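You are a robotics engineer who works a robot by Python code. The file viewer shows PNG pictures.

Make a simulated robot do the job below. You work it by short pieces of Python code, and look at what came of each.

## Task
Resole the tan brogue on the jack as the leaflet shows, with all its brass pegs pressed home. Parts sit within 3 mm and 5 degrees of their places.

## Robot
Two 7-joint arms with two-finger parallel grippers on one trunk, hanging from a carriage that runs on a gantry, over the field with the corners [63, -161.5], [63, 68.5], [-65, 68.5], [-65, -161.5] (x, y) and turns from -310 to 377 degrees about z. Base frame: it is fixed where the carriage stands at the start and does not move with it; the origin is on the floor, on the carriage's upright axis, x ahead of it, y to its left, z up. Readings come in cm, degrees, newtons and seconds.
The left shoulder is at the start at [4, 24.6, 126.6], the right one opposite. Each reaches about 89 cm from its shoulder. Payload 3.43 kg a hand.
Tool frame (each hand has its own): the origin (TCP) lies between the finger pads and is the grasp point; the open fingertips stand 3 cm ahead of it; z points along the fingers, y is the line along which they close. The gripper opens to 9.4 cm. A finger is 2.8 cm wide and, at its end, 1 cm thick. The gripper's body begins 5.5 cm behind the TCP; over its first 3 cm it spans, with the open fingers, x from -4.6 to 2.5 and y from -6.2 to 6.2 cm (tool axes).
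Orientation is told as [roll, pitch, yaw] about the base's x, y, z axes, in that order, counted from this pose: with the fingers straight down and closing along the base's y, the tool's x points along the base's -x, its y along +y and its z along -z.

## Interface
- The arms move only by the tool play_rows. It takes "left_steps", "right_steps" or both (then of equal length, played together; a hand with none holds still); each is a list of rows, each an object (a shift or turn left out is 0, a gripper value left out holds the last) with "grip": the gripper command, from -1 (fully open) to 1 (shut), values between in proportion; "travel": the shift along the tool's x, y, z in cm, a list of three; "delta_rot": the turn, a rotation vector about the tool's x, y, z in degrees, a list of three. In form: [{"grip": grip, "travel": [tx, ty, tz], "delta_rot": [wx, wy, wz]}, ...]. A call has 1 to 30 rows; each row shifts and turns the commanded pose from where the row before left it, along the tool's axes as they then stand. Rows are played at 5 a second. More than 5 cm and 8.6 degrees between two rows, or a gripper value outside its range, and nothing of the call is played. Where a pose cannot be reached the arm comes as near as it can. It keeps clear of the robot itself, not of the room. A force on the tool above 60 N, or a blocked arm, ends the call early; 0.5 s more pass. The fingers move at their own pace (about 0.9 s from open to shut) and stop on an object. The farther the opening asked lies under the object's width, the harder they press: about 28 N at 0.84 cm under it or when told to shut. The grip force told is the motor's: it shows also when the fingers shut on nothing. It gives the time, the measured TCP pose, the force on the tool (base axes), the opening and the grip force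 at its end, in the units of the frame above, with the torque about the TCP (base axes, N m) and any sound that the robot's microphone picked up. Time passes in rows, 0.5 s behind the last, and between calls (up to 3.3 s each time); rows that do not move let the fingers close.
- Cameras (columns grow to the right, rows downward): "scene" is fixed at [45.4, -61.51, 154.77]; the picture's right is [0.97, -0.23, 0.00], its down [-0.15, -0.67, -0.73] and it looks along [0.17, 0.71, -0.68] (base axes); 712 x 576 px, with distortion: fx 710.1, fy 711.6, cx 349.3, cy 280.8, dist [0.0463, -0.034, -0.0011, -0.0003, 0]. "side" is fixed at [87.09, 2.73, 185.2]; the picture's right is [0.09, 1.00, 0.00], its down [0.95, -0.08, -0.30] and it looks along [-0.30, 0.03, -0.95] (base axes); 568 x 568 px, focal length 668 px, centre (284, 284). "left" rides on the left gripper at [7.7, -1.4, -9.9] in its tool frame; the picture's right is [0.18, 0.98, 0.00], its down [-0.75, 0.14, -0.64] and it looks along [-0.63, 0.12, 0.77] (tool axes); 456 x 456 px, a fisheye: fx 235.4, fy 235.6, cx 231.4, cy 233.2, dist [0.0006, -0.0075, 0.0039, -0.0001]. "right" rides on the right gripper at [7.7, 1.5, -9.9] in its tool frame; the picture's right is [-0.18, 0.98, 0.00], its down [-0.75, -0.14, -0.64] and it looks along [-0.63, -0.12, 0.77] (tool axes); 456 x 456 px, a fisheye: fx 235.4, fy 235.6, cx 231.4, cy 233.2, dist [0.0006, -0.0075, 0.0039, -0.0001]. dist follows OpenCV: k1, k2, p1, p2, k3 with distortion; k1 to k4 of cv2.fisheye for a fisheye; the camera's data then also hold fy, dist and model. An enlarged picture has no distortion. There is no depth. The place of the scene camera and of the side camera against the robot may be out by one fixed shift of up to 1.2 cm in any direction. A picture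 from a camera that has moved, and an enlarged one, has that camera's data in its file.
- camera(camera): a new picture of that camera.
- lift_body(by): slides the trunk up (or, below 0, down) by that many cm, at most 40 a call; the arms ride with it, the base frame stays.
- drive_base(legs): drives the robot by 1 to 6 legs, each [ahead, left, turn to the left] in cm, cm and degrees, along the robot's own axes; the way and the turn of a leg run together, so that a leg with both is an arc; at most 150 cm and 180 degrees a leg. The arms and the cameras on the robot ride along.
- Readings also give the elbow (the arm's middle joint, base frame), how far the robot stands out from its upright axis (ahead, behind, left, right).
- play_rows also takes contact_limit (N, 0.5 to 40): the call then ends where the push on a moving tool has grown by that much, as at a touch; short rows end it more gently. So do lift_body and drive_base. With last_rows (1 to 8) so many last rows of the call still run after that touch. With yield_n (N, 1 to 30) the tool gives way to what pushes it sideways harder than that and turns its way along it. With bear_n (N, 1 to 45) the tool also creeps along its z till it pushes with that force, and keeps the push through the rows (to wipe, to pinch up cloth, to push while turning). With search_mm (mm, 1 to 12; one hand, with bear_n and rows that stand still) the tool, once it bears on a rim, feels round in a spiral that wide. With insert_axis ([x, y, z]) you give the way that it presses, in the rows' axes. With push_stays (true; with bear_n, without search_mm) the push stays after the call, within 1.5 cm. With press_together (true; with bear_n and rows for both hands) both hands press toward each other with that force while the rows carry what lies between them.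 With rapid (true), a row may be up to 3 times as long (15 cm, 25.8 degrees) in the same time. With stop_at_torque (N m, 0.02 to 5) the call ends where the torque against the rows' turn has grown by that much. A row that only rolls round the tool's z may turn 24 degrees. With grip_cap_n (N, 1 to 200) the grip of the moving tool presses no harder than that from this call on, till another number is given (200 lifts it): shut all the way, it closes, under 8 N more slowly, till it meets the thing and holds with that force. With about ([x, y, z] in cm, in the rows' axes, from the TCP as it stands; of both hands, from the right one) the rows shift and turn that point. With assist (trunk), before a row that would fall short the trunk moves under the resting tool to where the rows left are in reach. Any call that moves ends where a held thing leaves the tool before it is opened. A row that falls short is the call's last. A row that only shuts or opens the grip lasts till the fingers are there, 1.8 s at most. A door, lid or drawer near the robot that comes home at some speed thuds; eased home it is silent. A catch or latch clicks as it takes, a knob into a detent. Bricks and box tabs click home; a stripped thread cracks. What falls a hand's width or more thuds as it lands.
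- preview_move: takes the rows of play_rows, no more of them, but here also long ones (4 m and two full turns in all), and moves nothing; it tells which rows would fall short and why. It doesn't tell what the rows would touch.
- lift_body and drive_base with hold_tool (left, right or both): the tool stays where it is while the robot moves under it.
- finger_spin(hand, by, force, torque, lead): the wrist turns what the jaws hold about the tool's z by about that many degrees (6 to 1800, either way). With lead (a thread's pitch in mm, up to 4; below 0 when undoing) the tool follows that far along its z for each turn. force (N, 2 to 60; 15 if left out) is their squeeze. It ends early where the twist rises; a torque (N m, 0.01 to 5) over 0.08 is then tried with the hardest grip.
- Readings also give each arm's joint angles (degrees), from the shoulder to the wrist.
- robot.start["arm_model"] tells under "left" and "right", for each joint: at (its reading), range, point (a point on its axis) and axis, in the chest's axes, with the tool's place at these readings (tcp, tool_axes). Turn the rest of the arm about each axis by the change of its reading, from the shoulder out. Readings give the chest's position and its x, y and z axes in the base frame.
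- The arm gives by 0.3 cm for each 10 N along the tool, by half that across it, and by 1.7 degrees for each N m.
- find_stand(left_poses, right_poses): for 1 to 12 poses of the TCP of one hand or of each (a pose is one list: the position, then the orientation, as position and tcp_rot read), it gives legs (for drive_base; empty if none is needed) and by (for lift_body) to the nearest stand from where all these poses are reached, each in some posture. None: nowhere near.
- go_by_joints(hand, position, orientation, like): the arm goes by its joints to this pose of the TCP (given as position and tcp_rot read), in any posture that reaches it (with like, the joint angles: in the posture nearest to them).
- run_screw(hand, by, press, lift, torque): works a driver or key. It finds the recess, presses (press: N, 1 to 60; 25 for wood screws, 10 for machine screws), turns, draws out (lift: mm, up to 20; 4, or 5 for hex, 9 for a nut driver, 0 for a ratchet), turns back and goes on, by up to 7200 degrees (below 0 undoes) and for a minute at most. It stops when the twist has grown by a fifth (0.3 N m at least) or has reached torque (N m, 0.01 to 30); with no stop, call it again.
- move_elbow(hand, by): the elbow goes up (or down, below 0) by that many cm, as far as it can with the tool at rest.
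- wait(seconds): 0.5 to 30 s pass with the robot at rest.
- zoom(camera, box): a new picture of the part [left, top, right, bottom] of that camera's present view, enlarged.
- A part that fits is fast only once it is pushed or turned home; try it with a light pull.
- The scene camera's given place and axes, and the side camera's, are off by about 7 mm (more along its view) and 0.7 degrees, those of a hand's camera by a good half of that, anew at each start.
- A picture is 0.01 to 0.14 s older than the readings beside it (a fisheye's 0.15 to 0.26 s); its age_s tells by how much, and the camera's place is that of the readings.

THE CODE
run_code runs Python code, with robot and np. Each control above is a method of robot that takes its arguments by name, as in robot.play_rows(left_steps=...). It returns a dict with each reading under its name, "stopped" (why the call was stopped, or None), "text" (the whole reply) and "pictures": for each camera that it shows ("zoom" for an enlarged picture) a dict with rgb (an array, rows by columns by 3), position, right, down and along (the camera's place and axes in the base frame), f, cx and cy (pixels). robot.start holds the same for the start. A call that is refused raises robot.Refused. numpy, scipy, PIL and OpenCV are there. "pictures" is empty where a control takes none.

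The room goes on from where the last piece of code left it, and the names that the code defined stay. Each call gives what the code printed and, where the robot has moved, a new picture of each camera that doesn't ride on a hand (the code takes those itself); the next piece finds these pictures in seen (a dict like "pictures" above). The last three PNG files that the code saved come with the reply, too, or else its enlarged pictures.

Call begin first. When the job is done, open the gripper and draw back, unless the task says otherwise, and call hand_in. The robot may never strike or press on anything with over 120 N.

Request:
begin()

```text
The code runs in /workdir/runs/start0.
time_s: 0.0
left_position: [61.96, 16.72, 125.1]
left_tcp_rot: [0.0, 0.1, -0.1]
left_wrist_force: [0.3, -0.1, -0.1]
left_torque: [0.0, 0.0, 0.01]
left_grip_width: 9.41
left_grasp_force: 0.0
left_joint angles: [128.7, -2.4, -146.7, 45.9, -83.7, 65.8, 120.9]
left_elbow: [32.03, 21.56, 145.78]
right_position: [47.96, -19.99, 118.61]
right_tcp_rot: [0.1, 0.0, 0.1]
right_wrist_force: [-0.2, -0.1, 0.2]
right_torque: [0.04, 0.02, 0.0]
right_grip_width: 9.39
right_grasp_force: 0.1
right_joint angles: [130.9, 33.6, -114.5, 101.5, -83.6, 32.6, 152.4]
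right_elbow: [27.19, -41.04, 145.25]
trunk travel left (down, up): [-57.9, 20.2]
robot x, y, heading: [0.06, 0.04, -0.0]
stands out: [67.2, 9.4, 31.2, 48.8]
chest position: [0.02, -0.1, 126.59]
chest axes: [[1.0, 0.0, 0.0], [0.0, 1.0, 0.0], [0.0, 0.0, 1.0]]
at 0 s; pictures: scene, side
```

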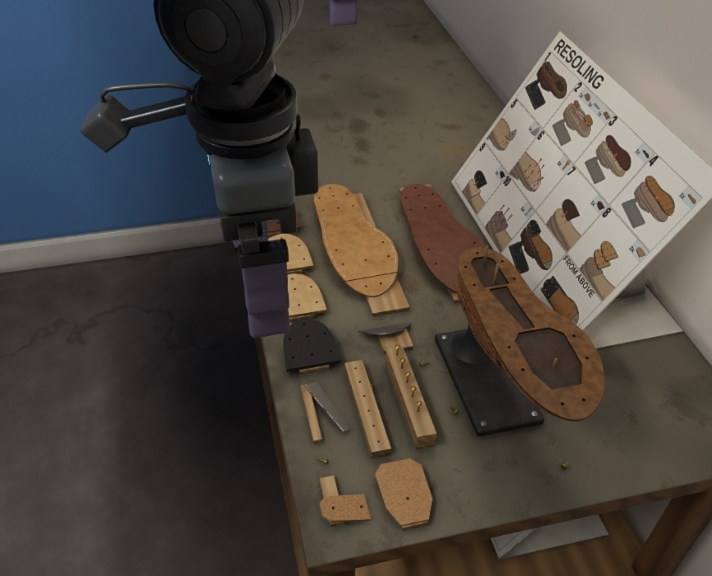

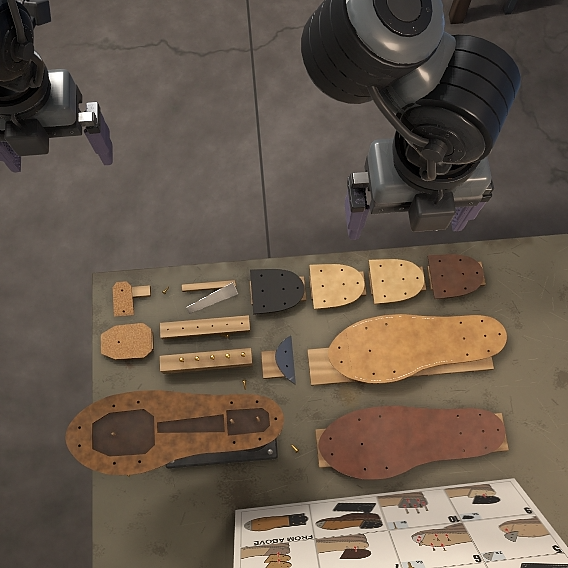

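```python
from PIL import Image
import cv2
def save(p,name):
    Image.fromarray(p['rgb'] if isinstance(p,dict) else p).save(name)
r=robot.zoom(camera='scene',box=[440,20,712,340]); print(r['text']); p=r['pictures']['zoom']; print(p['rgb'].shape,{k:v for k,v in p.items() if k!='rgb'})
save(p,'a.png')
print(robot.start.keys())
print(robot.start['arm_model'])
```

```text
1.82 times; it has an f, cx and cy of its own
(577, 712, 3) {'position': array([ 45.4 , -61.51, 154.77]), 'right': array([ 0.9741, -0.2261,  0.    ]), 'down': array([-0.1546, -0.666 , -0.7297]), 'along': array([ 0.165 ,  0.7108, -0.6838]), 'f': 1291.5, 'cx': 50.4, 'cy': 469.8, 'age_s': 0.034}
dict_keys(['stopped', 'text', 'time_s', 'left_position', 'left_tcp_rot', 'left_wrist_force', 'left_torque', 'left_grip_width', 'left_grasp_force', 'left_joint angles', 'left_elbow', 'right_position', 'right_tcp_rot', 'right_wrist_force', 'right_torque', 'right_grip_width', 'right_grasp_force', 'right_joint angles', 'right_elbow', 'trunk travel left (down, up)', 'robot x, y, heading', 'stands out', 'chest position', 'chest axes', 'pictures', 'arm_model'])
{'left': {'at': [128.68, -2.43, -146.68, 45.93, -83.65, 65.84, 120.9], 'range': [[-66.0, 170.0], [-23.0, 147.0], [-147.0, 147.0], [2.0, 144.0], [-84.0, 84.0], [-115.0, 115.0], [-172.0, 172.0]], 'point': [[4.0, 17.32, 0.0], [4.0, 24.62, 0.0], [11.93, 24.19, 6.35], [32.0, 21.46, 19.07], [58.26, 10.57, 20.66], [61.92, 16.69, 17.46], [61.93, 16.68, 11.96]], 'axis': [[0.0, -1.0, 0.0], [-0.625, 0.0, 0.7806], [-0.7799, 0.0424, -0.6245], [0.371, 0.8349, -0.4067], [-0.2097, -0.3513, -0.9125], [-0.8581, 0.5135, -0.0005], [-0.0005, 0.0002, 1.0]], 'slides': [False, False, False, False, False, False, False], 'tcp': [61.93, 16.68, -1.54], 'tool_axes': [[-1.0, 0.0, -0.0005], [0.0,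 1.0, -0.0002], [0.0005, -0.0002, -1.0]]}, 'right': {'at': [130.94, 33.56, -114.54, 101.5, -83.65, 32.56, 152.42], 'range': [[-66.0, 170.0], [-23.0, 147.0], [-147.0, 147.0], [2.0, 144.0], [-84.0, 84.0], [-115.0, 115.0], [-172.0, 172.0]], 'point': [[4.0, -17.32, 0.0], [4.0, -24.62, 0.0], [10.4, -30.24, 5.55], [27.37, -40.98, 18.55], [44.23, -18.05, 17.59], [47.96, -20.0, 11.0], [47.96, -20.0, 5.5]], 'axis': [[0.0, -1.0, 0.0], [0.6553, 0.0, -0.7554], [0.6295, -0.5528, 0.546], [-0.4226, 0.3462, 0.8376], [0.7469, -0.3905, 0.5382], [0.4635, 0.8861, -0.0003], [-0.0001, -0.0003, -1.0]], 'slides': [False, False, False, False, False, False, False], 'tcp': [47.96, -20.01, -8.0], 'tool_axes': [[-1.0, 0.0005, 0.0001], [0.0005, 1.0, -0.0003], [-0.0001, -0.0003, -1.0]]}}
at 0 s; pictures: a.png
```

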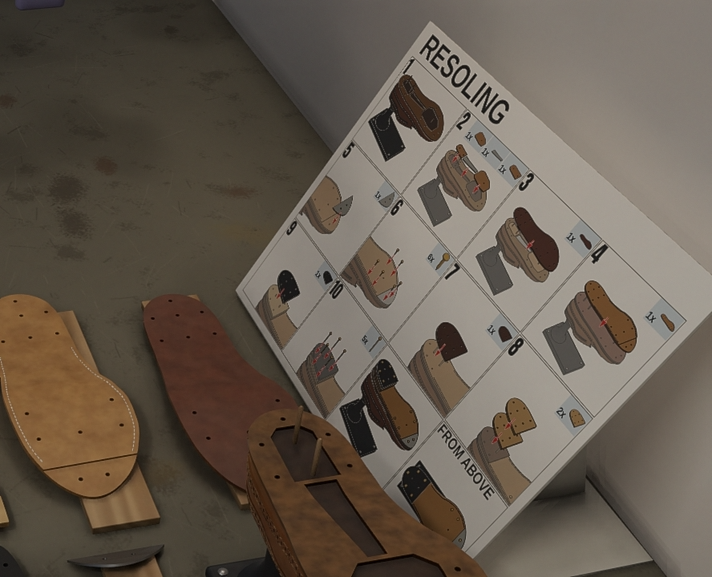

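```python
def zoom(cam,box,name=None):
    p=robot.zoom(camera=cam,box=[float(b) for b in box])['pictures']['zoom']
    if name: save(p,name)
    return p
z1=zoom('scene',[515,30,635,127],'a.png')
z2=zoom('scene',[585,110,712,240],'b.png')
z3=zoom('scene',[455,105,580,215],'c.png')
```

```text
at 0 s; pictures: a.png, b.png, c.png
```

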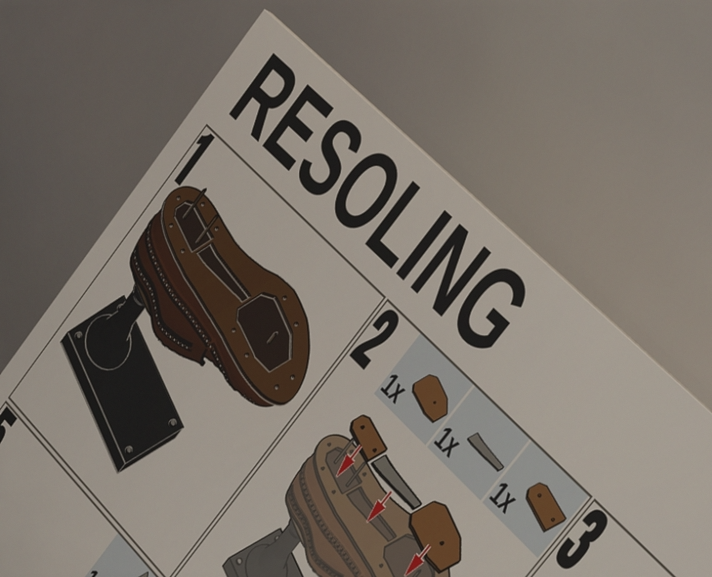

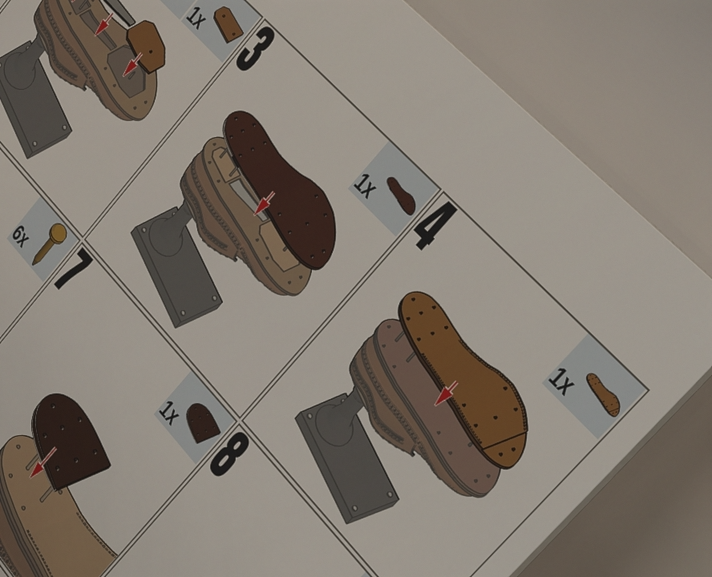

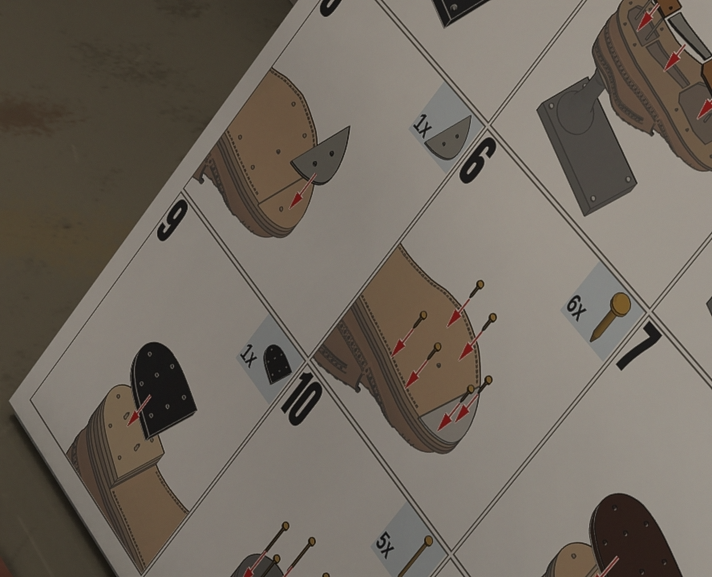

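```python
z1=zoom('scene',[470,165,580,265],'a.png')
z2=zoom('scene',[540,180,665,300],'b.png')
z3=zoom('scene',[495,215,615,335],'c.png')
```

```text
at 0 s; pictures: a.png, b.png, c.png
```

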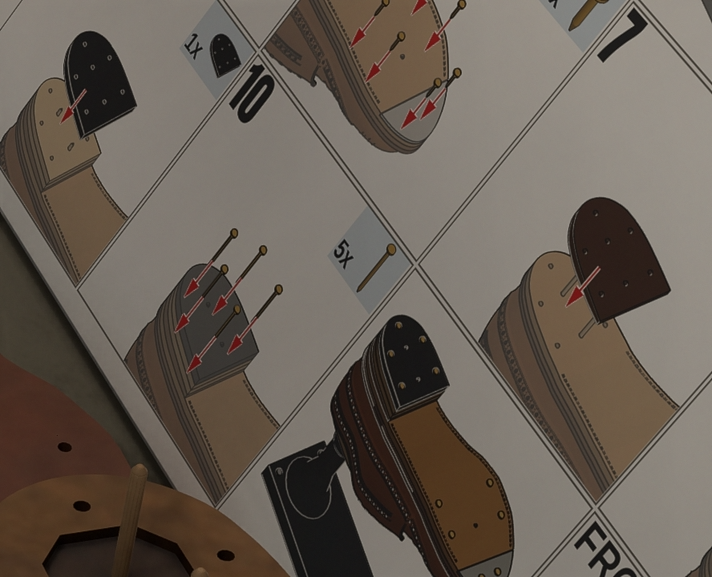

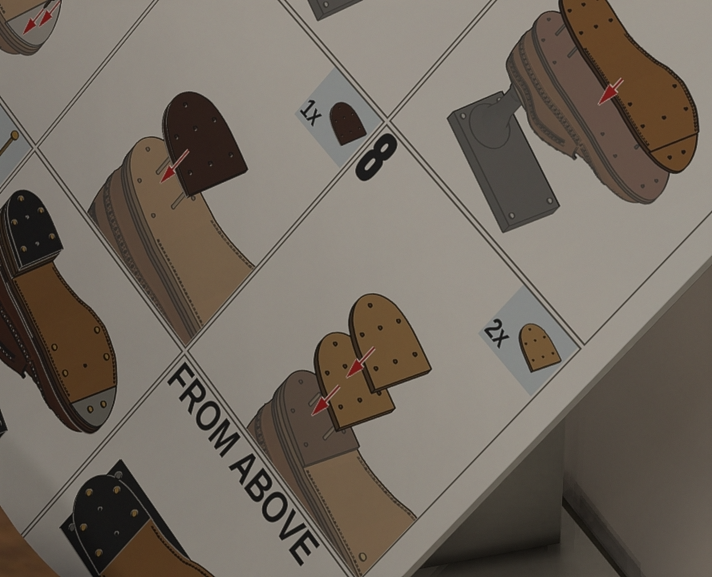

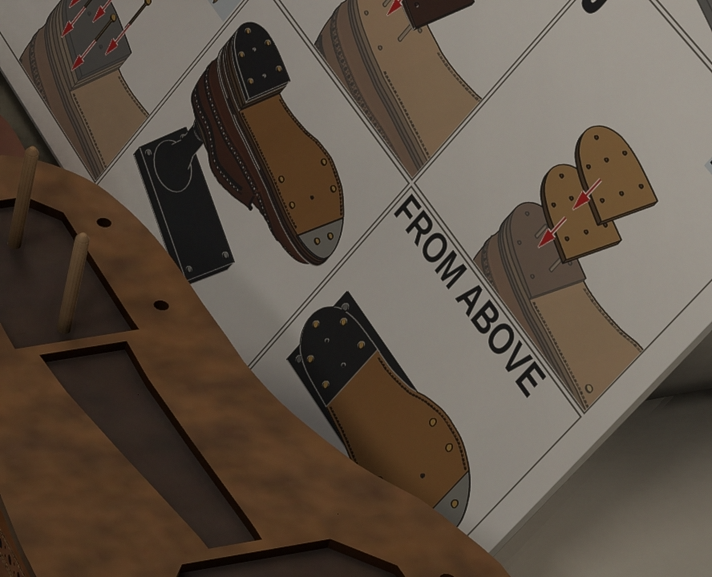

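```python
z1=zoom('side',[90,255,310,405],'a.png')
z2=zoom('side',[290,240,520,400],'b.png')
z3=zoom('side',[55,360,315,500],'c.png')
```

```text
at 0 s; pictures: a.png, b.png, c.png
```

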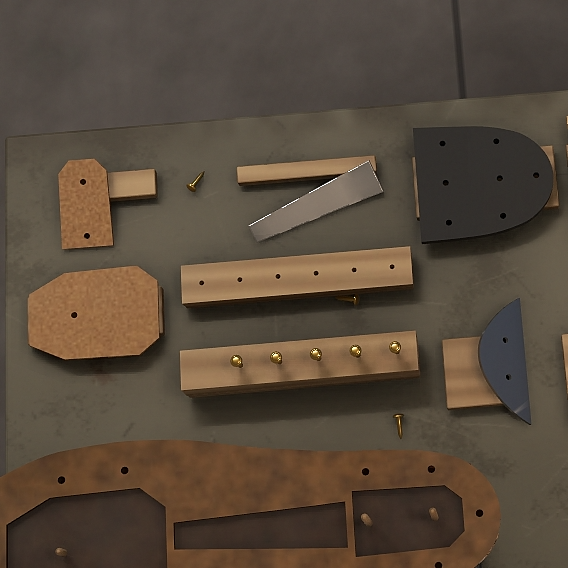

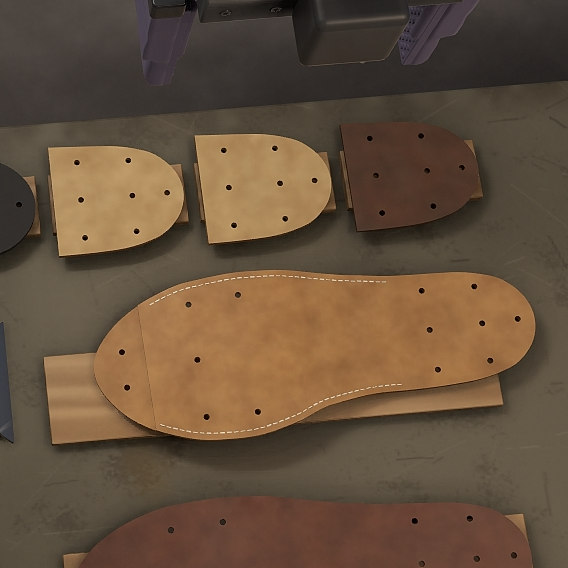

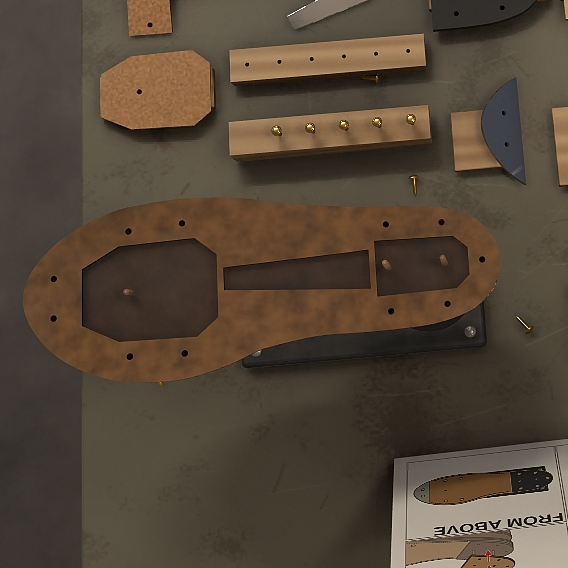

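```python
z1=zoom('scene',[270,300,470,470],'a.png')
z2=zoom('scene',[420,230,640,490],'b.png')
z3=zoom('scene',[290,410,460,545],'c.png')
```

```text
at 0 s; pictures: a.png, b.png, c.png
```

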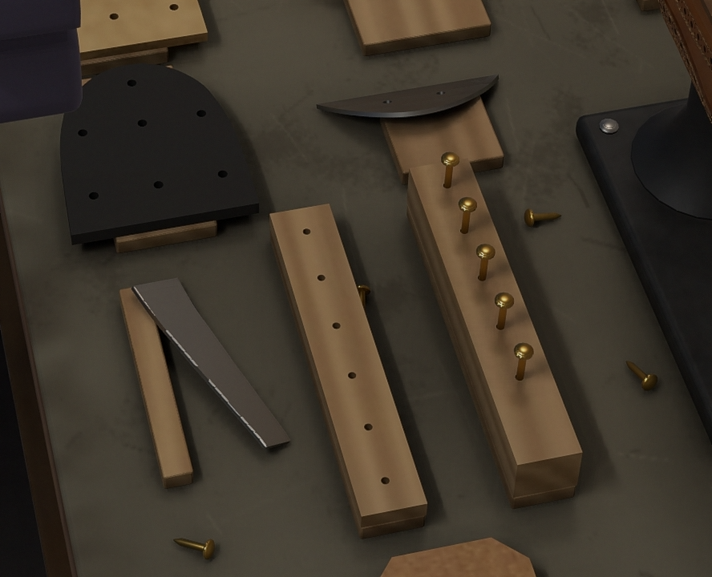

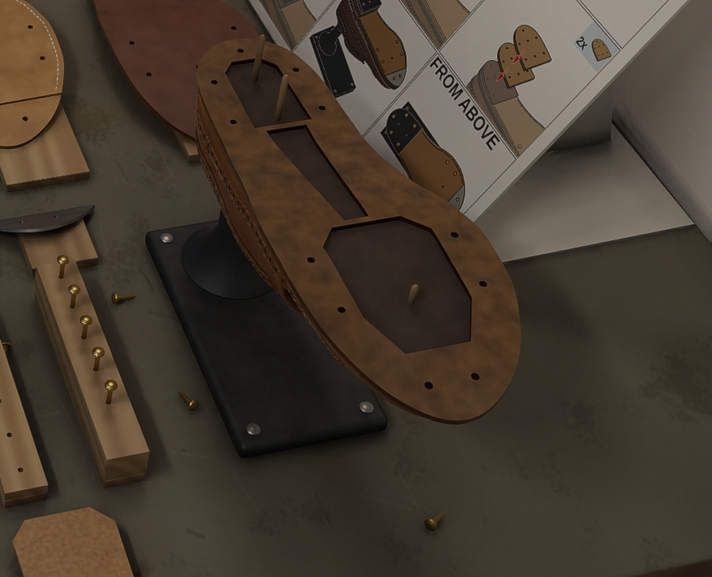

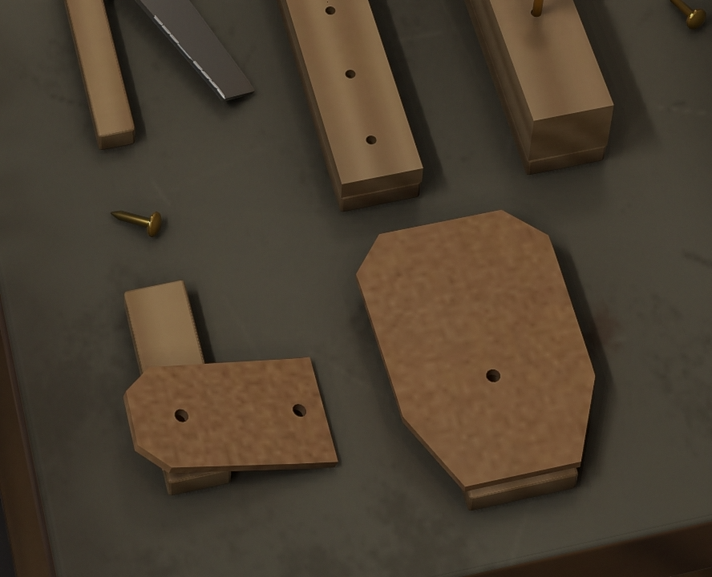

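```python
from scipy.spatial.transform import Rotation as Rot
np.set_printoptions(precision=3,suppress=True,linewidth=160)
R0=np.diag([-1.,1,-1])
def rpy2R(r): return Rot.from_euler('xyz',r,degrees=True).as_matrix()@R0
def R2rpy(R): return Rot.from_matrix(R@R0.T).as_euler('xyz',degrees=True)
def camR(p): 
    M=np.array([p['right'],p['down'],p['along']],float).T
    u,s,vt=np.linalg.svd(M); return u@vt
def norm_xy(p,uv):
    uv=np.array(uv,float).reshape(-1,1,2)
    K=np.array([[p['f'],0,p['cx']],[0,p.get('fy',p['f']),p['cy']],[0,0,1]])
    if 'dist' in p and p['dist'] is not None:
        d=np.array(p['dist'],float)
        if len(d)==4: return cv2.fisheye.undistortPoints(uv,K,d).reshape(-1,2)
        return cv2.undistortPoints(uv,K,d).reshape(-1,2)
    uv=uv.reshape(-1,2)
    return (uv-[K[0,2],K[1,2]])/[K[0,0],K[1,1]]
def ray(p,uv):
    n=norm_xy(p,uv); d=np.c_[n,np.ones(len(n))]@camR(p).T
    return np.array(p['position'],float), d/np.linalg.norm(d,axis=1)[:,None]
def proj(p,X):
    X=np.array(X,float).reshape(-1,3); c=(X-p['position'])@camR(p)
    K=np.array([[p['f'],0,p['cx']],[0,p.get('fy',p['f']),p['cy']],[0,0,1]])
    if 'dist' in p and p['dist'] is not None:
        d=np.array(p['dist'],float)
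        if len(d)==4: return cv2.fisheye.projectPoints(c.reshape(-1,1,3),np.zeros(3),np.zeros(3),K,d)[0].reshape(-1,2)
        return cv2.projectPoints(c,np.zeros(3),np.zeros(3),K,d)[0].reshape(-1,2)
    return c[:,:2]/c[:,2:]*[K[0,0],K[1,1]]+[K[0,2],K[1,2]]
def tri(obs):
    A=np.zeros((3,3));b=np.zeros(3);L=[]
    for p,uv in obs:
        o,d=ray(p,uv);d=d[0];M=np.eye(3)-np.outer(d,d);A+=M;b+=M@o;L.append((o,M))
    X=np.linalg.solve(A,b)
    return X,[float(np.linalg.norm(M@(X-o))) for o,M in L]
def onz(p,uv,z):
    o,d=ray(p,uv); return o+d*((z-o[2])/d[:,2])[:,None]
S=robot.start['pictures']
for k in S: print(k,{a:b for a,b in S[k].items() if a!='rgb'})
pts={'fore dowel':((556,360),(114,433)),'toehole1':((561,402),(79,445)),'heelhole':((481,252),(276,419)),'cork hole':((407,500),(118,342)),'peg':((323,460),(165,291)),'blockhole1':((378,442),(168,329)),'black':((303,362),(261,275)),'tablecorner':((307,571),(92,272))}
for k,(a,b) in pts.items(): print(k,*tri([(S['scene'],a),(S['side'],b)]))
r=robot.camera(camera='right');print(r['text']);p=r['pictures']['right'];print({a:b for a,b in p.items() if a!='rgb'});save(p,'a.png')
r=robot.camera(camera='left');p=r['pictures']['left'];save(p,'b.png')
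```

```text
scene {'position': array([ 45.4 , -61.51, 154.77]), 'right': array([ 0.974, -0.226,  0.   ]), 'down': array([-0.155, -0.666, -0.73 ]), 'along': array([ 0.165,  0.711, -0.684]), 'f': 710.1, 'cx': 349.3, 'cy': 280.8, 'fy': 711.6, 'dist': array([ 0.046, -0.034, -0.001, -0.   ,  0.   ]), 'model': 'radial', 'age_s': 0.034}
right {'position': array([ 40.45, -18.42, 128.62]), 'right': array([ 0.183,  0.983, -0.001]), 'down': array([ 0.753, -0.14 ,  0.642]), 'along': array([ 0.631, -0.119, -0.766]), 'f': 235.4, 'cx': 231.4, 'cy': 233.2, 'fy': 235.6, 'dist': array([ 0.001, -0.007,  0.004, -0.   ]), 'model': 'fisheye', 'age_s': 0.173}
left {'position': array([ 54.18,  15.25, 134.9 ]), 'right': array([-0.183,  0.983, -0.001]), 'down': array([0.753, 0.141, 0.642]), 'along': array([ 0.631,  0.117, -0.766]), 'f': 235.4, 'cx': 231.4, 'cy': 233.2, 'fy': 235.6, 'dist': array([ 0.001, -0.007,  0.004, -0.   ]), 'model': 'fisheye', 'age_s': 0.205}
side {'position': array([ 87.09,   2.73, 185.2 ]), 'right': array([0.087, 0.996, 0.   ]), 'down': array([ 0.951, -0.083, -0.297]), 'along': array([-0.296,  0.026, -0.955]), 'f': 667.5, 'cx': 284.0, 'cy': 284.0, 'age_s': 0.054}
fore dowel [ 77.922 -18.478  97.108] [0.08549695980611915, 0.0854969598061286]
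toehole1 [ 77.985 -22.929  95.192] [1.1564639220269612, 1.1564639220269946]
heelhole [77.764  2.483 94.582] [0.023759096995482693, 0.02375909699545257]
cork hole [ 61.748 -21.636  80.302] [0.28055667570479065, 0.28055667570478166]
peg [ 53.541 -13.919  79.622] [0.38717566038442863, 0.38717566038443035]
blockhole1 [ 60.407 -13.539  80.645] [0.2619114972601684, 0.26191149726016233]
black [53.181  1.741 80.423] [0.42520026958277024, 0.42520026958278295]
tablecorner [ 49.013 -26.294  78.587] [0.1645714052689681, 0.16457140526896993]
taken
{'position': array([ 40.45, -18.42, 128.62]), 'right': array([ 0.183,  0.983, -0.001]), 'down': array([ 0.753, -0.14 ,  0.642]), 'along': array([ 0.631, -0.119, -0.766]), 'f': 235.4, 'cx': 231.4, 'cy': 233.2, 'fy': 235.6, 'dist': array([ 0.001, -0.007,  0.004, -0.   ]), 'model': 'fisheye', 'age_s': 0.173}
at 0 s; pictures: a.png, b.png
```

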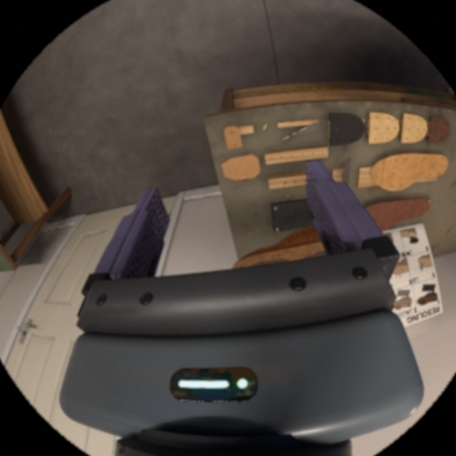

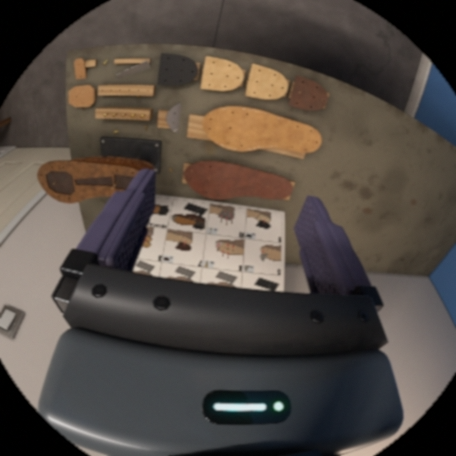

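```python
import time, os
print(os.getcwd(), os.cpu_count())
z1=zoom('scene',[205,210,345,345],'a.png')
z2=zoom('side',[340,160,500,250],'b.png')
z3=zoom('right',[100,130,360,300],'c.png')
print({a:b for a,b in z3.items() if a!='rgb'})
```

```text
/workdir/runs/start0 2
{'position': array([ 40.45, -18.42, 128.62]), 'right': array([ 0.183,  0.983, -0.001]), 'down': array([ 0.753, -0.14 ,  0.642]), 'along': array([ 0.631, -0.119, -0.766]), 'f': 341.6, 'cx': 230.9, 'cy': 262.5, 'age_s': 0.173}
at 0 s; pictures: a.png, b.png, c.png
```

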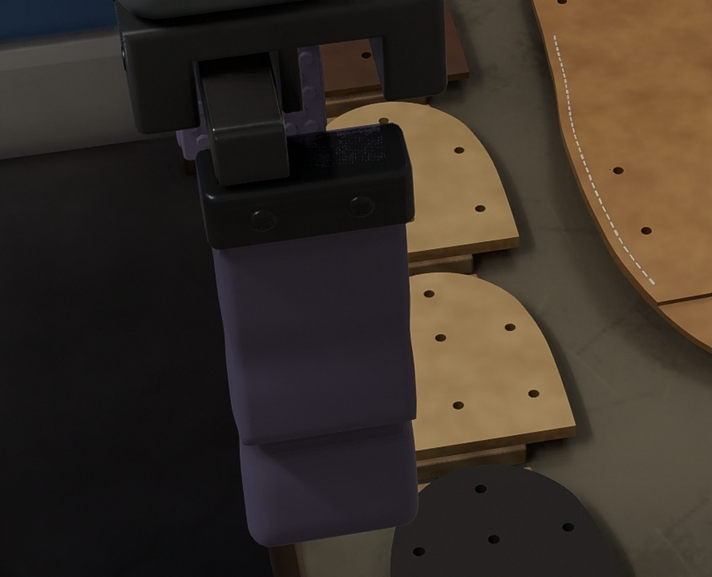

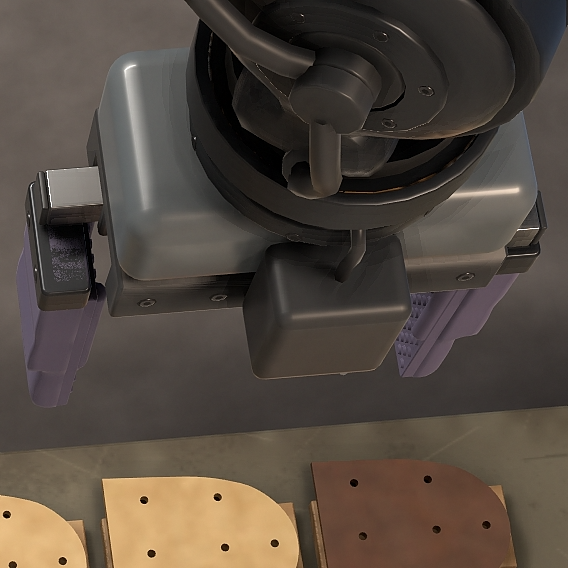

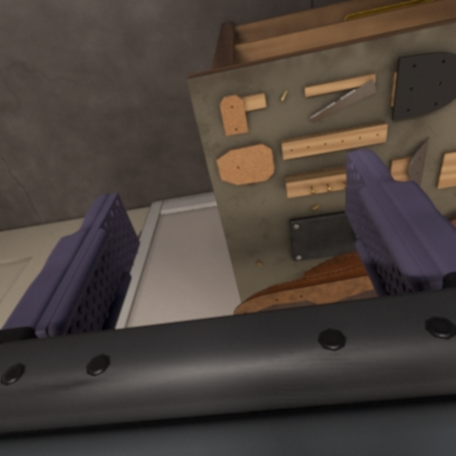

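```python
import pickle
def tiles(cam,box,w,h,ov=8):
    T=[]
    y=box[1]
    while y<box[3]:
        x=box[0]
        while x<box[2]:
            W,H=(712,576) if cam=='scene' else ((568,568) if cam=='side' else (456,456))
            xx=min(x,W-w);yy=min(y,H-h)
            T.append(zoom(cam,[xx,yy,xx+w,yy+h])); x+=w-ov
        y+=h-ov
    return T
t=time.time()
Tside=tiles('side',[60,240,520,490],100,100)
Tscene=tiles('scene',[260,170,620,540],125,101)
print(len(Tside),len(Tscene),time.time()-t)
pickle.dump((Tside,Tscene),open('tiles0.pkl','wb'))
def ortho(T,xr,yr,z,res=0.02,grid=True):
    # picture: right=+y, down=+x
    ys=np.arange(yr[0],yr[1],res);xs=np.arange(xr[0],xr[1],res)
    Y,X=np.meshgrid(ys,xs);P=np.c_[X.ravel(),Y.ravel(),np.full(X.size,z)]
    out=np.zeros(X.shape+(3,),np.uint8);best=np.full(X.shape,-1.)
    for p in (T if isinstance(T,list) else [T]):
        c=(P-p['position'])@camR(p)
        if 'dist' in p: uv=proj(p,P)
        else: uv=c[:,:2]/c[:,2:]*p['f']+[p['cx'],p['cy']]
        u=uv[:,0].reshape(X.shape).astype(np.float32);v=uv[:,1].reshape(X.shape).astype(np.float32)
        H,W=p['rgb'].shape[:2]
        m=np.minimum(np.minimum(u,W-1-u),np.minimum(v,H-1-v)); m[c[:,2].reshape(X.shape)<=0]=-5
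        k=(m>best)&(m>=0)
        if not k.any(): continue
        im=cv2.remap(p['rgb'],u,v,cv2.INTER_LINEAR);out[k]=im[k];best[k]=m[k]
    if grid:
        st=1 if (yr[1]-yr[0])<25 else 2
        for y in range(int(np.ceil(yr[0])),int(yr[1])+1):
            if y%st: continue
            c=int(round((y-yr[0])/res));cv2.line(out,(c,0),(c,8),(255,255,0),1);cv2.putText(out,str(y),(c-10,20),0,0.38,(255,255,0),1)
        for x in range(int(np.ceil(xr[0])),int(xr[1])+1):
            if x%st: continue
            c=int(round((x-xr[0])/res));cv2.line(out,(0,c),(8,c),(255,255,0),1);cv2.putText(out,str(x),(10,c+4),0,0.38,(255,255,0),1)
    return out
save(ortho(Tside,[48,88],[-28,38],80.3,0.05),'a.png')
save(ortho(Tside,[70,86],[-28,6],95,0.025),'b.png')
save(ortho(Tscene,[70,86],[-28,6],95,0.025),'c.png')
```

```text
15 16 22.15731406211853
at 0 s; pictures: a.png, b.png, c.png
```

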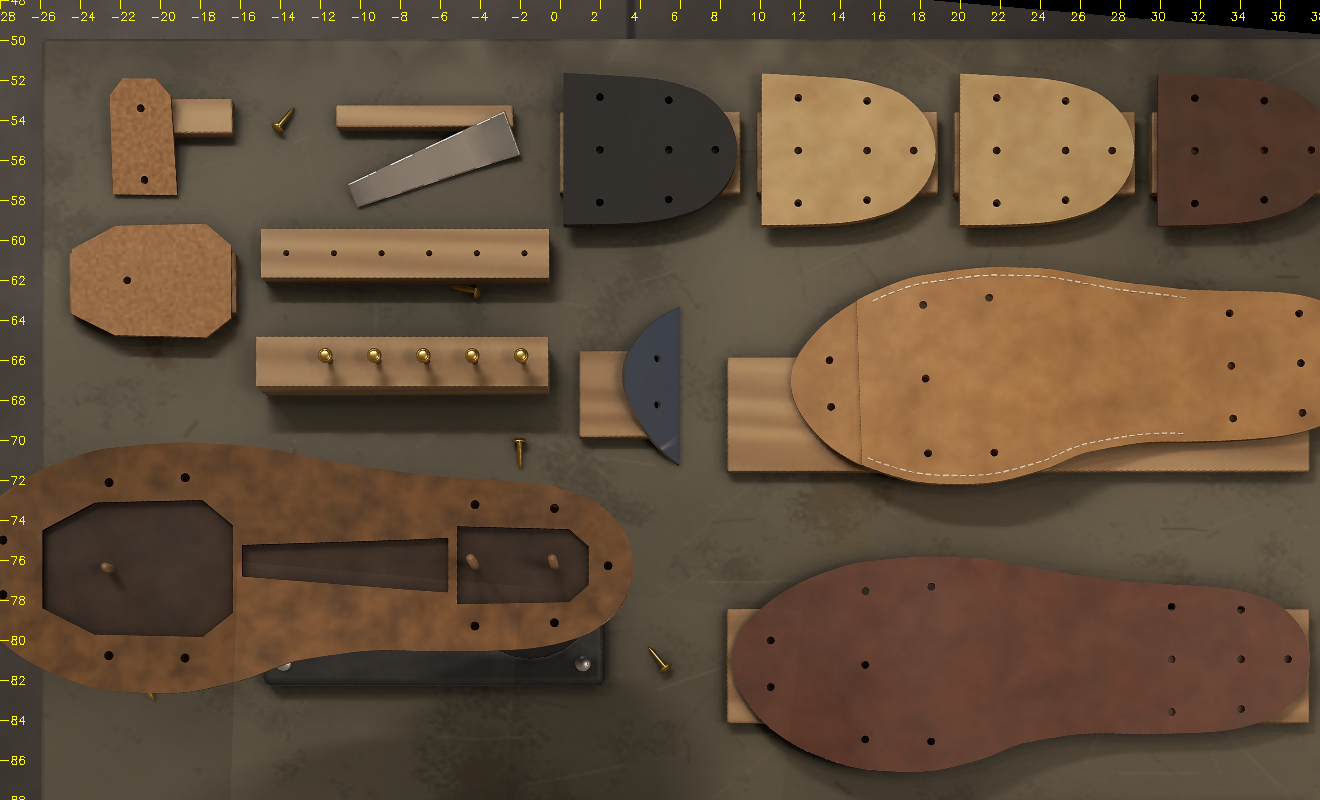

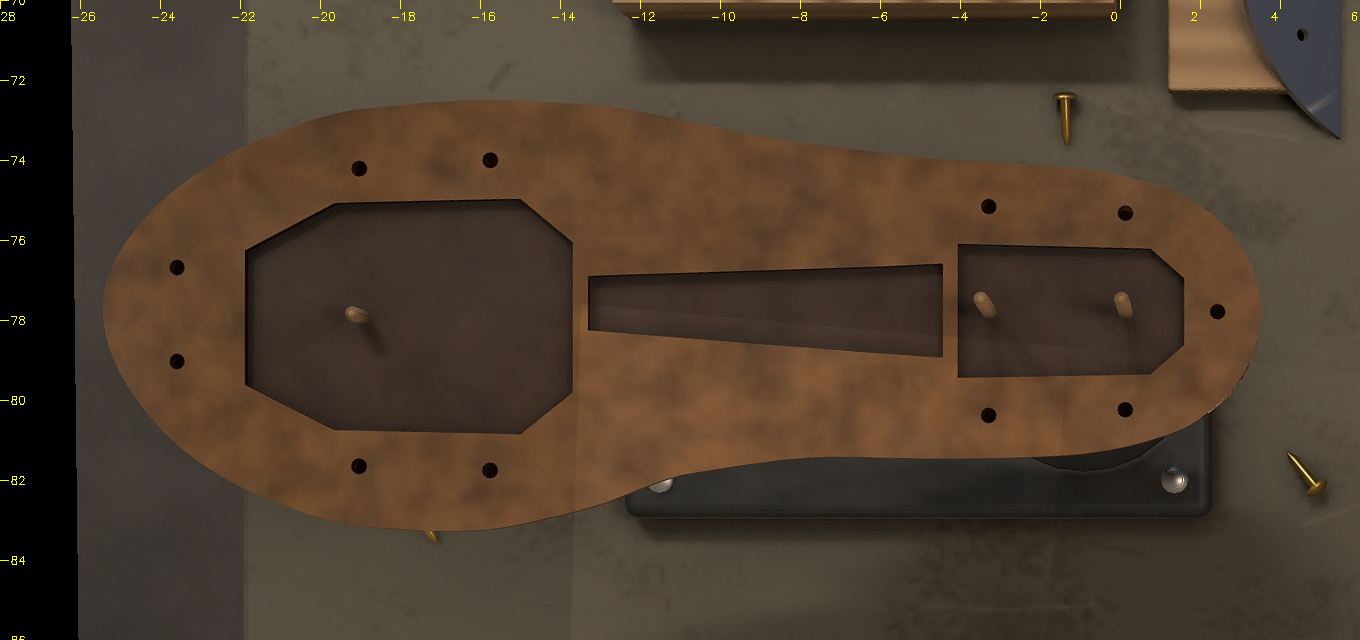

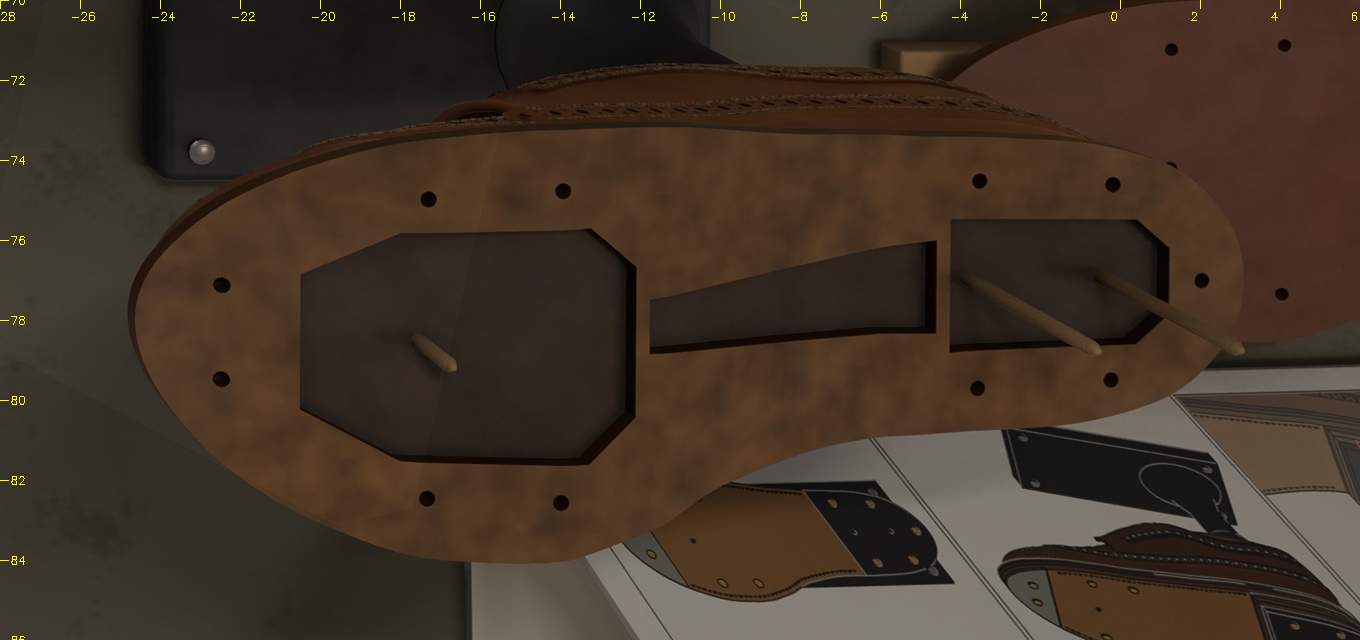

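```python
ST={k:v for k,v in robot.start.items()}
def upd(r):
    for k,v in r.items():
        if k not in('pictures',): ST[k]=v
    return r
def pose(h): return np.array(ST[h+'_position'],float), rpy2R(ST[h+'_tcp_rot'])
def show(h='right',pre=''):
    print(pre,h,ST[h+'_position'],ST[h+'_tcp_rot'],'F',ST[h+'_wrist_force'],'T',ST[h+'_torque'],'w',ST[h+'_grip_width'],'gf',ST[h+'_grasp_force'],'stop',ST.get('stopped'))
def mkrows(p0,Ra,p1,Rb,step=3.0,astep=7.0,grip=None,nmin=1,ease=False):
    rv=Rot.from_matrix(Ra.T@Rb).as_rotvec()
    d=np.linalg.norm(p1-p0);a=np.degrees(np.linalg.norm(rv))
    n=max(nmin,int(np.ceil(d/step-1e-9)),int(np.ceil(a/astep-1e-9)))
    if ease and n>=2:
        n=int(np.ceil(n*1.55)); s=(1-np.cos(np.linspace(0,np.pi,n+1)))/2
    else: s=np.linspace(0,1,n+1)
    rows=[]
    for i in range(n):
        Ri=Ra@Rot.from_rotvec(rv*s[i]).as_matrix();ds=s[i+1]-s[i]
        row={'travel':[float(v) for v in Ri.T@(p1-p0)*ds],'delta_rot':[float(v) for v in np.degrees(rv)*ds]}
        if grip is not None: row['grip']=float(grip)
        rows.append(row)
    return rows
def play(h,rows,**kw):
    r=None
    for i in range(0,len(rows),30):
        r=upd(robot.play_rows(**{h+'_steps':rows[i:i+30]},**kw))
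        if r['stopped']: print('STOPPED',r['stopped']); break
    return r
def preview(h,p1,Rb):
    p0,Ra=pose(h);rows=mkrows(p0,Ra,np.array(p1,float),Rb,5,8)
    if len(rows)>30: rows=mkrows(p0,Ra,np.array(p1,float),Rb,15,20)
    return robot.preview_move(**{h+'_steps':rows})['text']
def move(h,p1,Rb=None,step=3.0,astep=7.0,grip=None,ease=True,**kw):
    p0,Ra=pose(h)
    if Rb is None: Rb=Ra
    if np.shape(Rb)==(3,): Rb=rpy2R(Rb)
    return play(h,mkrows(p0,Ra,np.array(p1,float),Rb,step,astep,grip,ease=ease),**kw)
print(robot.find_stand(right_poses=[[78,-11,99,0,0,90],[78,-11,99,0,0,-90],[55,-21,83,0,0,0],[55,34,83,0,0,90],[81,24,84,0,0,90],[81,5,83,0,0,0],[78,-20,110,0,0,0]])['text'])
r=move('left',[42,32,122],[0,0,0]);print(r['text']);print(r.keys(), r['pictures'].keys())
```

```text
legs: [[30.0, 30.0, 0.0]]
by: 0.0
time_s: 3.1
left_position: [41.92, 31.94, 121.88]
left_tcp_rot: [0.0, 0.0, -0.1]
left_wrist_force: [-1.0, 0.7, 0.1]
left_torque: [0.03, 0.01, 0.01]
left_grip_width: 9.41
left_grasp_force: 0.2
left_joint angles: [155.3, 45.9, -137.6, 112.9, -80.7, 39.3, 141.7]
left_elbow: [16.67, 47.87, 148.59]
right_position: [47.95, -19.99, 118.59]
right_tcp_rot: [0.1, 0.0, 0.1]
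right_wrist_force: [-0.3, 0.7, -0.1]
right_torque: [0.01, -0.01, -0.02]
right_grip_width: 9.39
right_grasp_force: 0.0
right_joint angles: [130.9, 33.6, -114.5, 101.5, -83.6, 32.5, 152.4]
right_elbow: [27.19, -41.04, 145.25]
left joints allow a turn about the tool's z of: [310.0, -30.0]
trunk travel left (down, up): [-57.9, 20.2]
robot x, y, heading: [0.06, 0.04, -0.0]
stands out: [53.2, 9.4, 55.9, 48.8]
chest position: [0.01, -0.09, 126.6]
chest axes: [[1.0, 0.0, -0.0001], [0.0, 1.0, 0.0001], [0.0001, -0.0001, 1.0]]
dict_keys(['stopped', 'text', 'time_s', 'left_position', 'left_tcp_rot', 'left_wrist_force', 'left_torque', 'left_grip_width', 'left_grasp_force', 'left_joint angles', 'left_elbow', 'right_position', 'right_tcp_rot', 'right_wrist_force', 'right_torque', 'right_grip_width', 'right_grasp_force', 'right_joint angles', 'right_elbow', "left joints allow a turn about the tool's z of", 'trunk travel left (down, up)', 'robot x, y, heading', 'stands out', 'chest position', 'chest axes', 'pictures']) dict_keys([])
at 3 s; pictures: scene, side
```

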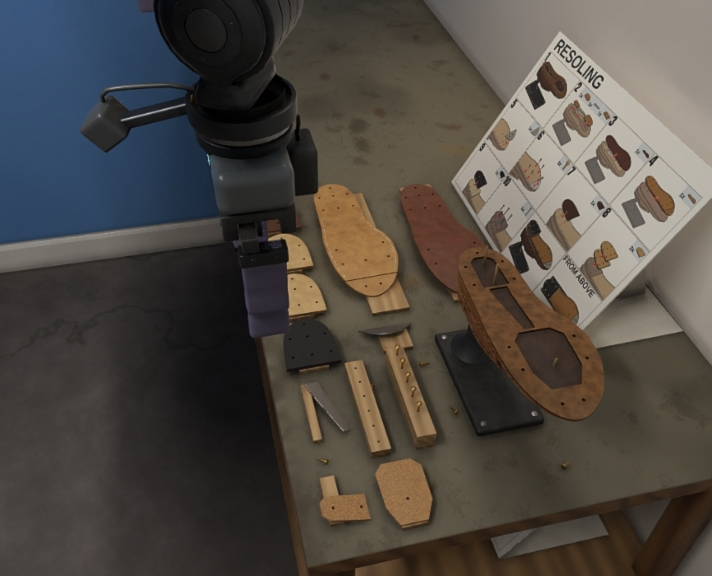

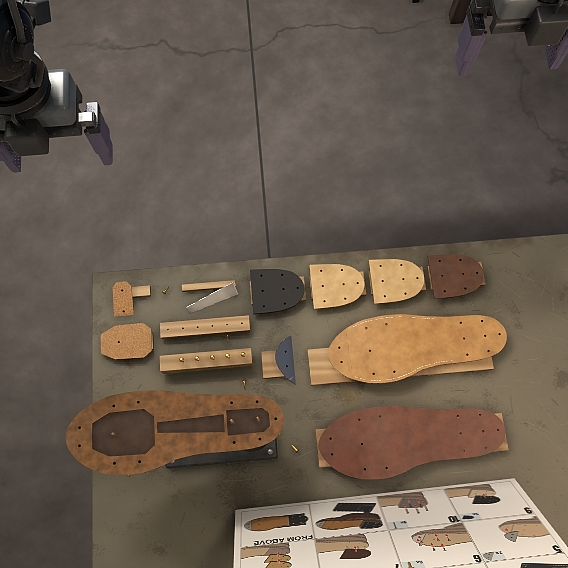

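```python
from scipy.optimize import least_squares
AM=robot.start['arm_model']
def _rod(a,t):
    K=np.array([[0,-a[2],a[1]],[a[2],0,-a[0]],[-a[1],a[0],0]]);return np.eye(3)+np.sin(t)*K+(1-np.cos(t))*K@K
AMn={h:dict(at=np.array(m['at']),ax=np.array(m['axis'])/np.linalg.norm(m['axis'],axis=1)[:,None],pt=np.array(m['point']),tcp=np.array(m['tcp']),R=Rot.from_matrix(np.array(m['tool_axes']).T).as_matrix(),rg=np.array(m['range'])) for h,m in AM.items()}
def fk(h,q,full=False):
    m=AMn[h];R=np.eye(3);t=np.zeros(3);P=[];A=[]
    for i in range(7):
        P.append(R@m['pt'][i]+t);A.append(R@m['ax'][i])
        Ri=_rod(m['ax'][i],np.radians(q[i]-m['at'][i]));t=t+R@(m['pt'][i]-Ri@m['pt'][i]);R=R@Ri
    if full: return R@m['tcp']+t,R@m['R'],np.array(P),np.array(A)
    return R@m['tcp']+t,R@m['R']
def ik(h,p,R,q0,it=120):
    m=AMn[h];q=np.array(q0,float);lo,hi=m['rg'].T;mid=(lo+hi)/2;hw=(hi-lo)/2
    for k in range(it):
        pp,RR,P,A=fk(h,q,True)
        e=np.r_[(p-pp)/30,Rot.from_matrix(R@RR.T).as_rotvec()]
        J=np.r_[np.cross(A,pp-P).T/30,A.T]
        Ji=J.T@np.linalg.inv(J@J.T+1e-3*np.eye(6))
        mar=np.minimum(q-lo,hi-q); g=np.sign(mid-q)*np.exp(-mar/12.)*0.15
        dq=Ji@e+((np.eye(7)-Ji@J)@g if k<it-8 else 0)
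        dq*=min(1,0.3/(np.abs(dq).max()+1e-9))
        q=np.clip(q+np.degrees(dq),lo,hi)
    pp,RR=fk(h,q);err=np.linalg.norm(p-pp)+np.degrees(Rot.from_matrix(R@RR.T).magnitude())/5
    return q,err,np.minimum(q-lo,hi-q).min()
c=np.array(ST['chest position'])
print(fk('left',ST['left_joint angles'])[0]+c,ST['left_position'],R2rpy(fk('left',ST['left_joint angles'])[1]))
q0=ST['right_joint angles']
poses=[[78,-11,99,0,0,90],[78,-11,99,0,0,-90],[78,-11,99,0,0,0],[55,-21,83,0,0,90],[55,-21,83,0,0,-90],[55,-21,83,0,0,0],[55,34,83,0,0,90],[55,34,83,0,0,-90],[81,24,84,0,0,90],[81,24,84,0,0,-90],[81,24,108,0,0,90],[78,-20,110,0,0,0]]
for ch in ([30,25,126.6],[35,15,126.6],[40,15,135],[35,15,140],[40,25,140]):
    print(ch)
    for P in poses:
        q,e,mg=ik('right',np.array(P[:3])-ch,rpy2R(P[3:]),q0)
        print('  ',P,q.round(0),round(e,2),round(mg))
```

```text
[ 41.948  31.807 121.834] [41.92, 31.94, 121.88] [ 0.001 -0.011 -0.058]
[30, 25, 126.6]
   [78, -11, 99, 0, 0, 90] [ 115.   54. -127.  102.  -71.   11.   45.] 0.0 13
   [78, -11, 99, 0, 0, -90] [ 86.  58. -85. 100. -84.  -5. 172.] 13.89 0
   [78, -11, 99, 0, 0, 0] [ 115.   54. -127.  102.  -71.   11.  135.] 0.0 13
   [55, -21, 83, 0, 0, 90] [  65.   93. -102.  121.  -56.  -17.   22.] 0.0 23
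   [55, -21, 83, 0, 0, -90] [  89.   94. -125.  121.  -58.  -18.  172.] 5.98 0
   [55, -21, 83, 0, 0, 0] [  64.   93. -102.  121.  -56.  -17.  112.] 0.0 23
   [55, 34, 83, 0, 0, 90] [  83.  -12. -116.  102.  -67.  -12.  113.] 0.0 11
   [55, 34, 83, 0, 0, -90] [   4.   -0.  -63.  107.   11. -110.  142.] 0.0 5
   [81, 24, 84, 0, 0, 90] [  88.    2. -119.   71.  -62.    7.   72.] 0.0 22
   [81, 24, 84, 0, 0, -90] [  22.  -11.  -22.   80.   -6. -104.  121.] 0.0 11
   [81, 24, 108, 0, 0, 90] [ 122.    3. -123.   87.  -61.   34.   83.] 0.0 23
   [78, -20, 110, 0, 0, 0] [ 135.   57. -137.   94.  -81.   22.  119.] 0.0 3
[35, 15, 126.6]
   [78, -11, 99, 0, 0, 90] [ 116.   47. -126.  117.  -68.    8.   66.] 0.0 16
   [78, -11, 99, 0, 0, -90] [ 89.  52. -89. 116. -84.  -5. 172.] 17.89 0
   [78, -11, 99, 0, 0, 0] [ 114.   48. -124.  117.  -69.    8.  156.] 0.0 15
   [55, -21, 83, 0, 0, 90] [  59.   87. -104.  136.  -57.  -31.   39.] 0.0 8
   [55, -21, 83, 0, 0, -90] [  60.   87. -105.  136.  -56.  -31.  172.] 9.46 0
   [55, -21, 83, 0, 0, 0] [  59.   87. -103.  136.  -57.  -31.  129.] 0.0 8
   [55, 34, 83, 0, 0, 90] [  69.  -23. -108.   83.  -79.  -17.  111.] 4.1 0
   [55, 34, 83, 0, 0, -90] [  10.  -12.  -78.   92.   25. -108.  144.] 0.0 7
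   [81, 24, 84, 0, 0, 90] [  85.  -11. -116.   66.  -65.    6.   80.] 0.0 12
   [81, 24, 84, 0, 0, -90] [  22.  -16.  -37.   77.    5. -103.  125.] 0.0 7
   [81, 24, 108, 0, 0, 90] [ 123.   -9. -118.   84.  -60.   35.   95.] 0.0 14
   [78, -20, 110, 0, 0, 0] [ 138.   56. -134.  115.  -78.   21.  141.] 0.0 6
[40, 15, 135]
   [78, -11, 99, 0, 0, 90] [ 100.   51. -122.  122.  -66.   -7.   67.] 0.0 18
   [78, -11, 99, 0, 0, -90] [ 66.  54. -79. 121. -84. -19. 172.] 17.31 0
   [78, -11, 99, 0, 0, 0] [  98.   52. -120.  122.  -68.   -7.  157.] 0.0 15
   [55, -21, 83, 0, 0, 90] [  37.   83. -102.  127.  -32.  -38.   23.] 0.0 17
   [55, -21, 83, 0, 0, -90] [-20.  80. -40. 127. -39. -40. 172.] 5.38 0
   [55, -21, 83, 0, 0, 0] [  37.   83. -102.  127.  -32.  -38.  113.] 0.0 17
   [55, 34, 83, 0, 0, 90] [  46.  -23. -106.   72.  -80.  -39.   99.] 2.03 0
   [55, 34, 83, 0, 0, -90] [  4. -11. -83.  83.  32. -95. 141.] 0.0 12
   [81, 24, 84, 0, 0, 90] [  71.  -10. -112.   64.  -65.   -9.   75.] 0.0 13
   [81, 24, 84, 0, 0, -90] [ 14. -12. -41.  75.  -0. -94. 133.] 0.0 11
   [81, 24, 108, 0, 0, 90] [ 112.   -8. -116.   93.  -60.   21.  101.] 0.0 15
   [78, -20, 110, 0, 0, 0] [ 126.   66. -129.  125.  -77.    8.  145.] 0.0 7
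[35, 15, 140]
   [78, -11, 99, 0, 0, 90] [  91.   46. -119.  107.  -63.   -7.   59.] 0.0 21
   [78, -11, 99, 0, 0, -90] [ 47.  43. -56. 103. -84. -36. 172.] 18.31 0
   [78, -11, 99, 0, 0, 0] [  89.   47. -116.  107.  -64.   -8.  148.] 0.0 20
   [55, -21, 83, 0, 0, 90] [  40.   73. -102.  114.  -34.  -34.   25.] 0.0 30
   [55, -21, 83, 0, 0, -90] [-31.  18.  19. 110. -76. -65. 156.] 0.0 8
   [55, -21, 83, 0, 0, 0] [  39.   73. -102.  114.  -34.  -34.  115.] 0.0 30
   [55, 34, 83, 0, 0, 90] [ 19. -16. -72.  62. -63. -75.  44.] 0.0 7
   [55, 34, 83, 0, 0, -90] [  3. -14. -71.  72.  22. -85. 140.] 0.0 9
   [81, 24, 84, 0, 0, 90] [  60.  -18. -105.   32.  -63.  -11.   51.] 0.0 5
   [81, 24, 84, 0, 0, -90] [ 24. -16. -35.  53. -11. -81. 139.] 0.0 7
   [81, 24, 108, 0, 0, 90] [ 103.  -10. -118.   79.  -63.   18.   90.] 0.0 13
   [78, -20, 110, 0, 0, 0] [ 112.   60. -125.  113.  -71.    4.  140.] 0.0 13
[40, 25, 140]
   [78, -11, 99, 0, 0, 90] [  88.   66. -116.  113.  -65.  -11.   44.] 0.0 19
   [78, -11, 99, 0, 0, -90] [ 35.  62. -48. 110. -84. -26. 172.] 11.52 0
   [78, -11, 99, 0, 0, 0] [  88.   66. -115.  113.  -65.  -11.  134.] 0.0 19
   [55, -21, 83, 0, 0, 90] [  32.   85. -103.  110.  -21.  -23.   10.] 0.0 34
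   [55, -21, 83, 0, 0, -90] [-33.  82. -32. 110. -28. -25. 172.] 2.55 0
   [55, -21, 83, 0, 0, 0] [  32.   85. -102.  110.  -22.  -23.  100.] 0.0 34
   [55, 34, 83, 0, 0, 90] [  48.   -9. -114.   87.  -71.  -41.   98.] 0.0 13
   [55, 34, 83, 0, 0, -90] [ -2.   5. -78.  93.  31. -88. 137.] 0.0 27
   [81, 24, 84, 0, 0, 90] [  66.    5. -112.   73.  -60.  -16.   68.] 0.0 24
   [81, 24, 84, 0, 0, -90] [  7.  -4. -30.  80. -12. -89. 132.] 0.0 19
   [81, 24, 108, 0, 0, 90] [ 107.    7. -120.  105.  -59.   10.   96.] 0.0 25
   [78, -20, 110, 0, 0, 0] [ 114.   79. -123.  113.  -79.    0.  123.] 0.0 5
at 3 s; pictures: none, as the robot has not moved
```

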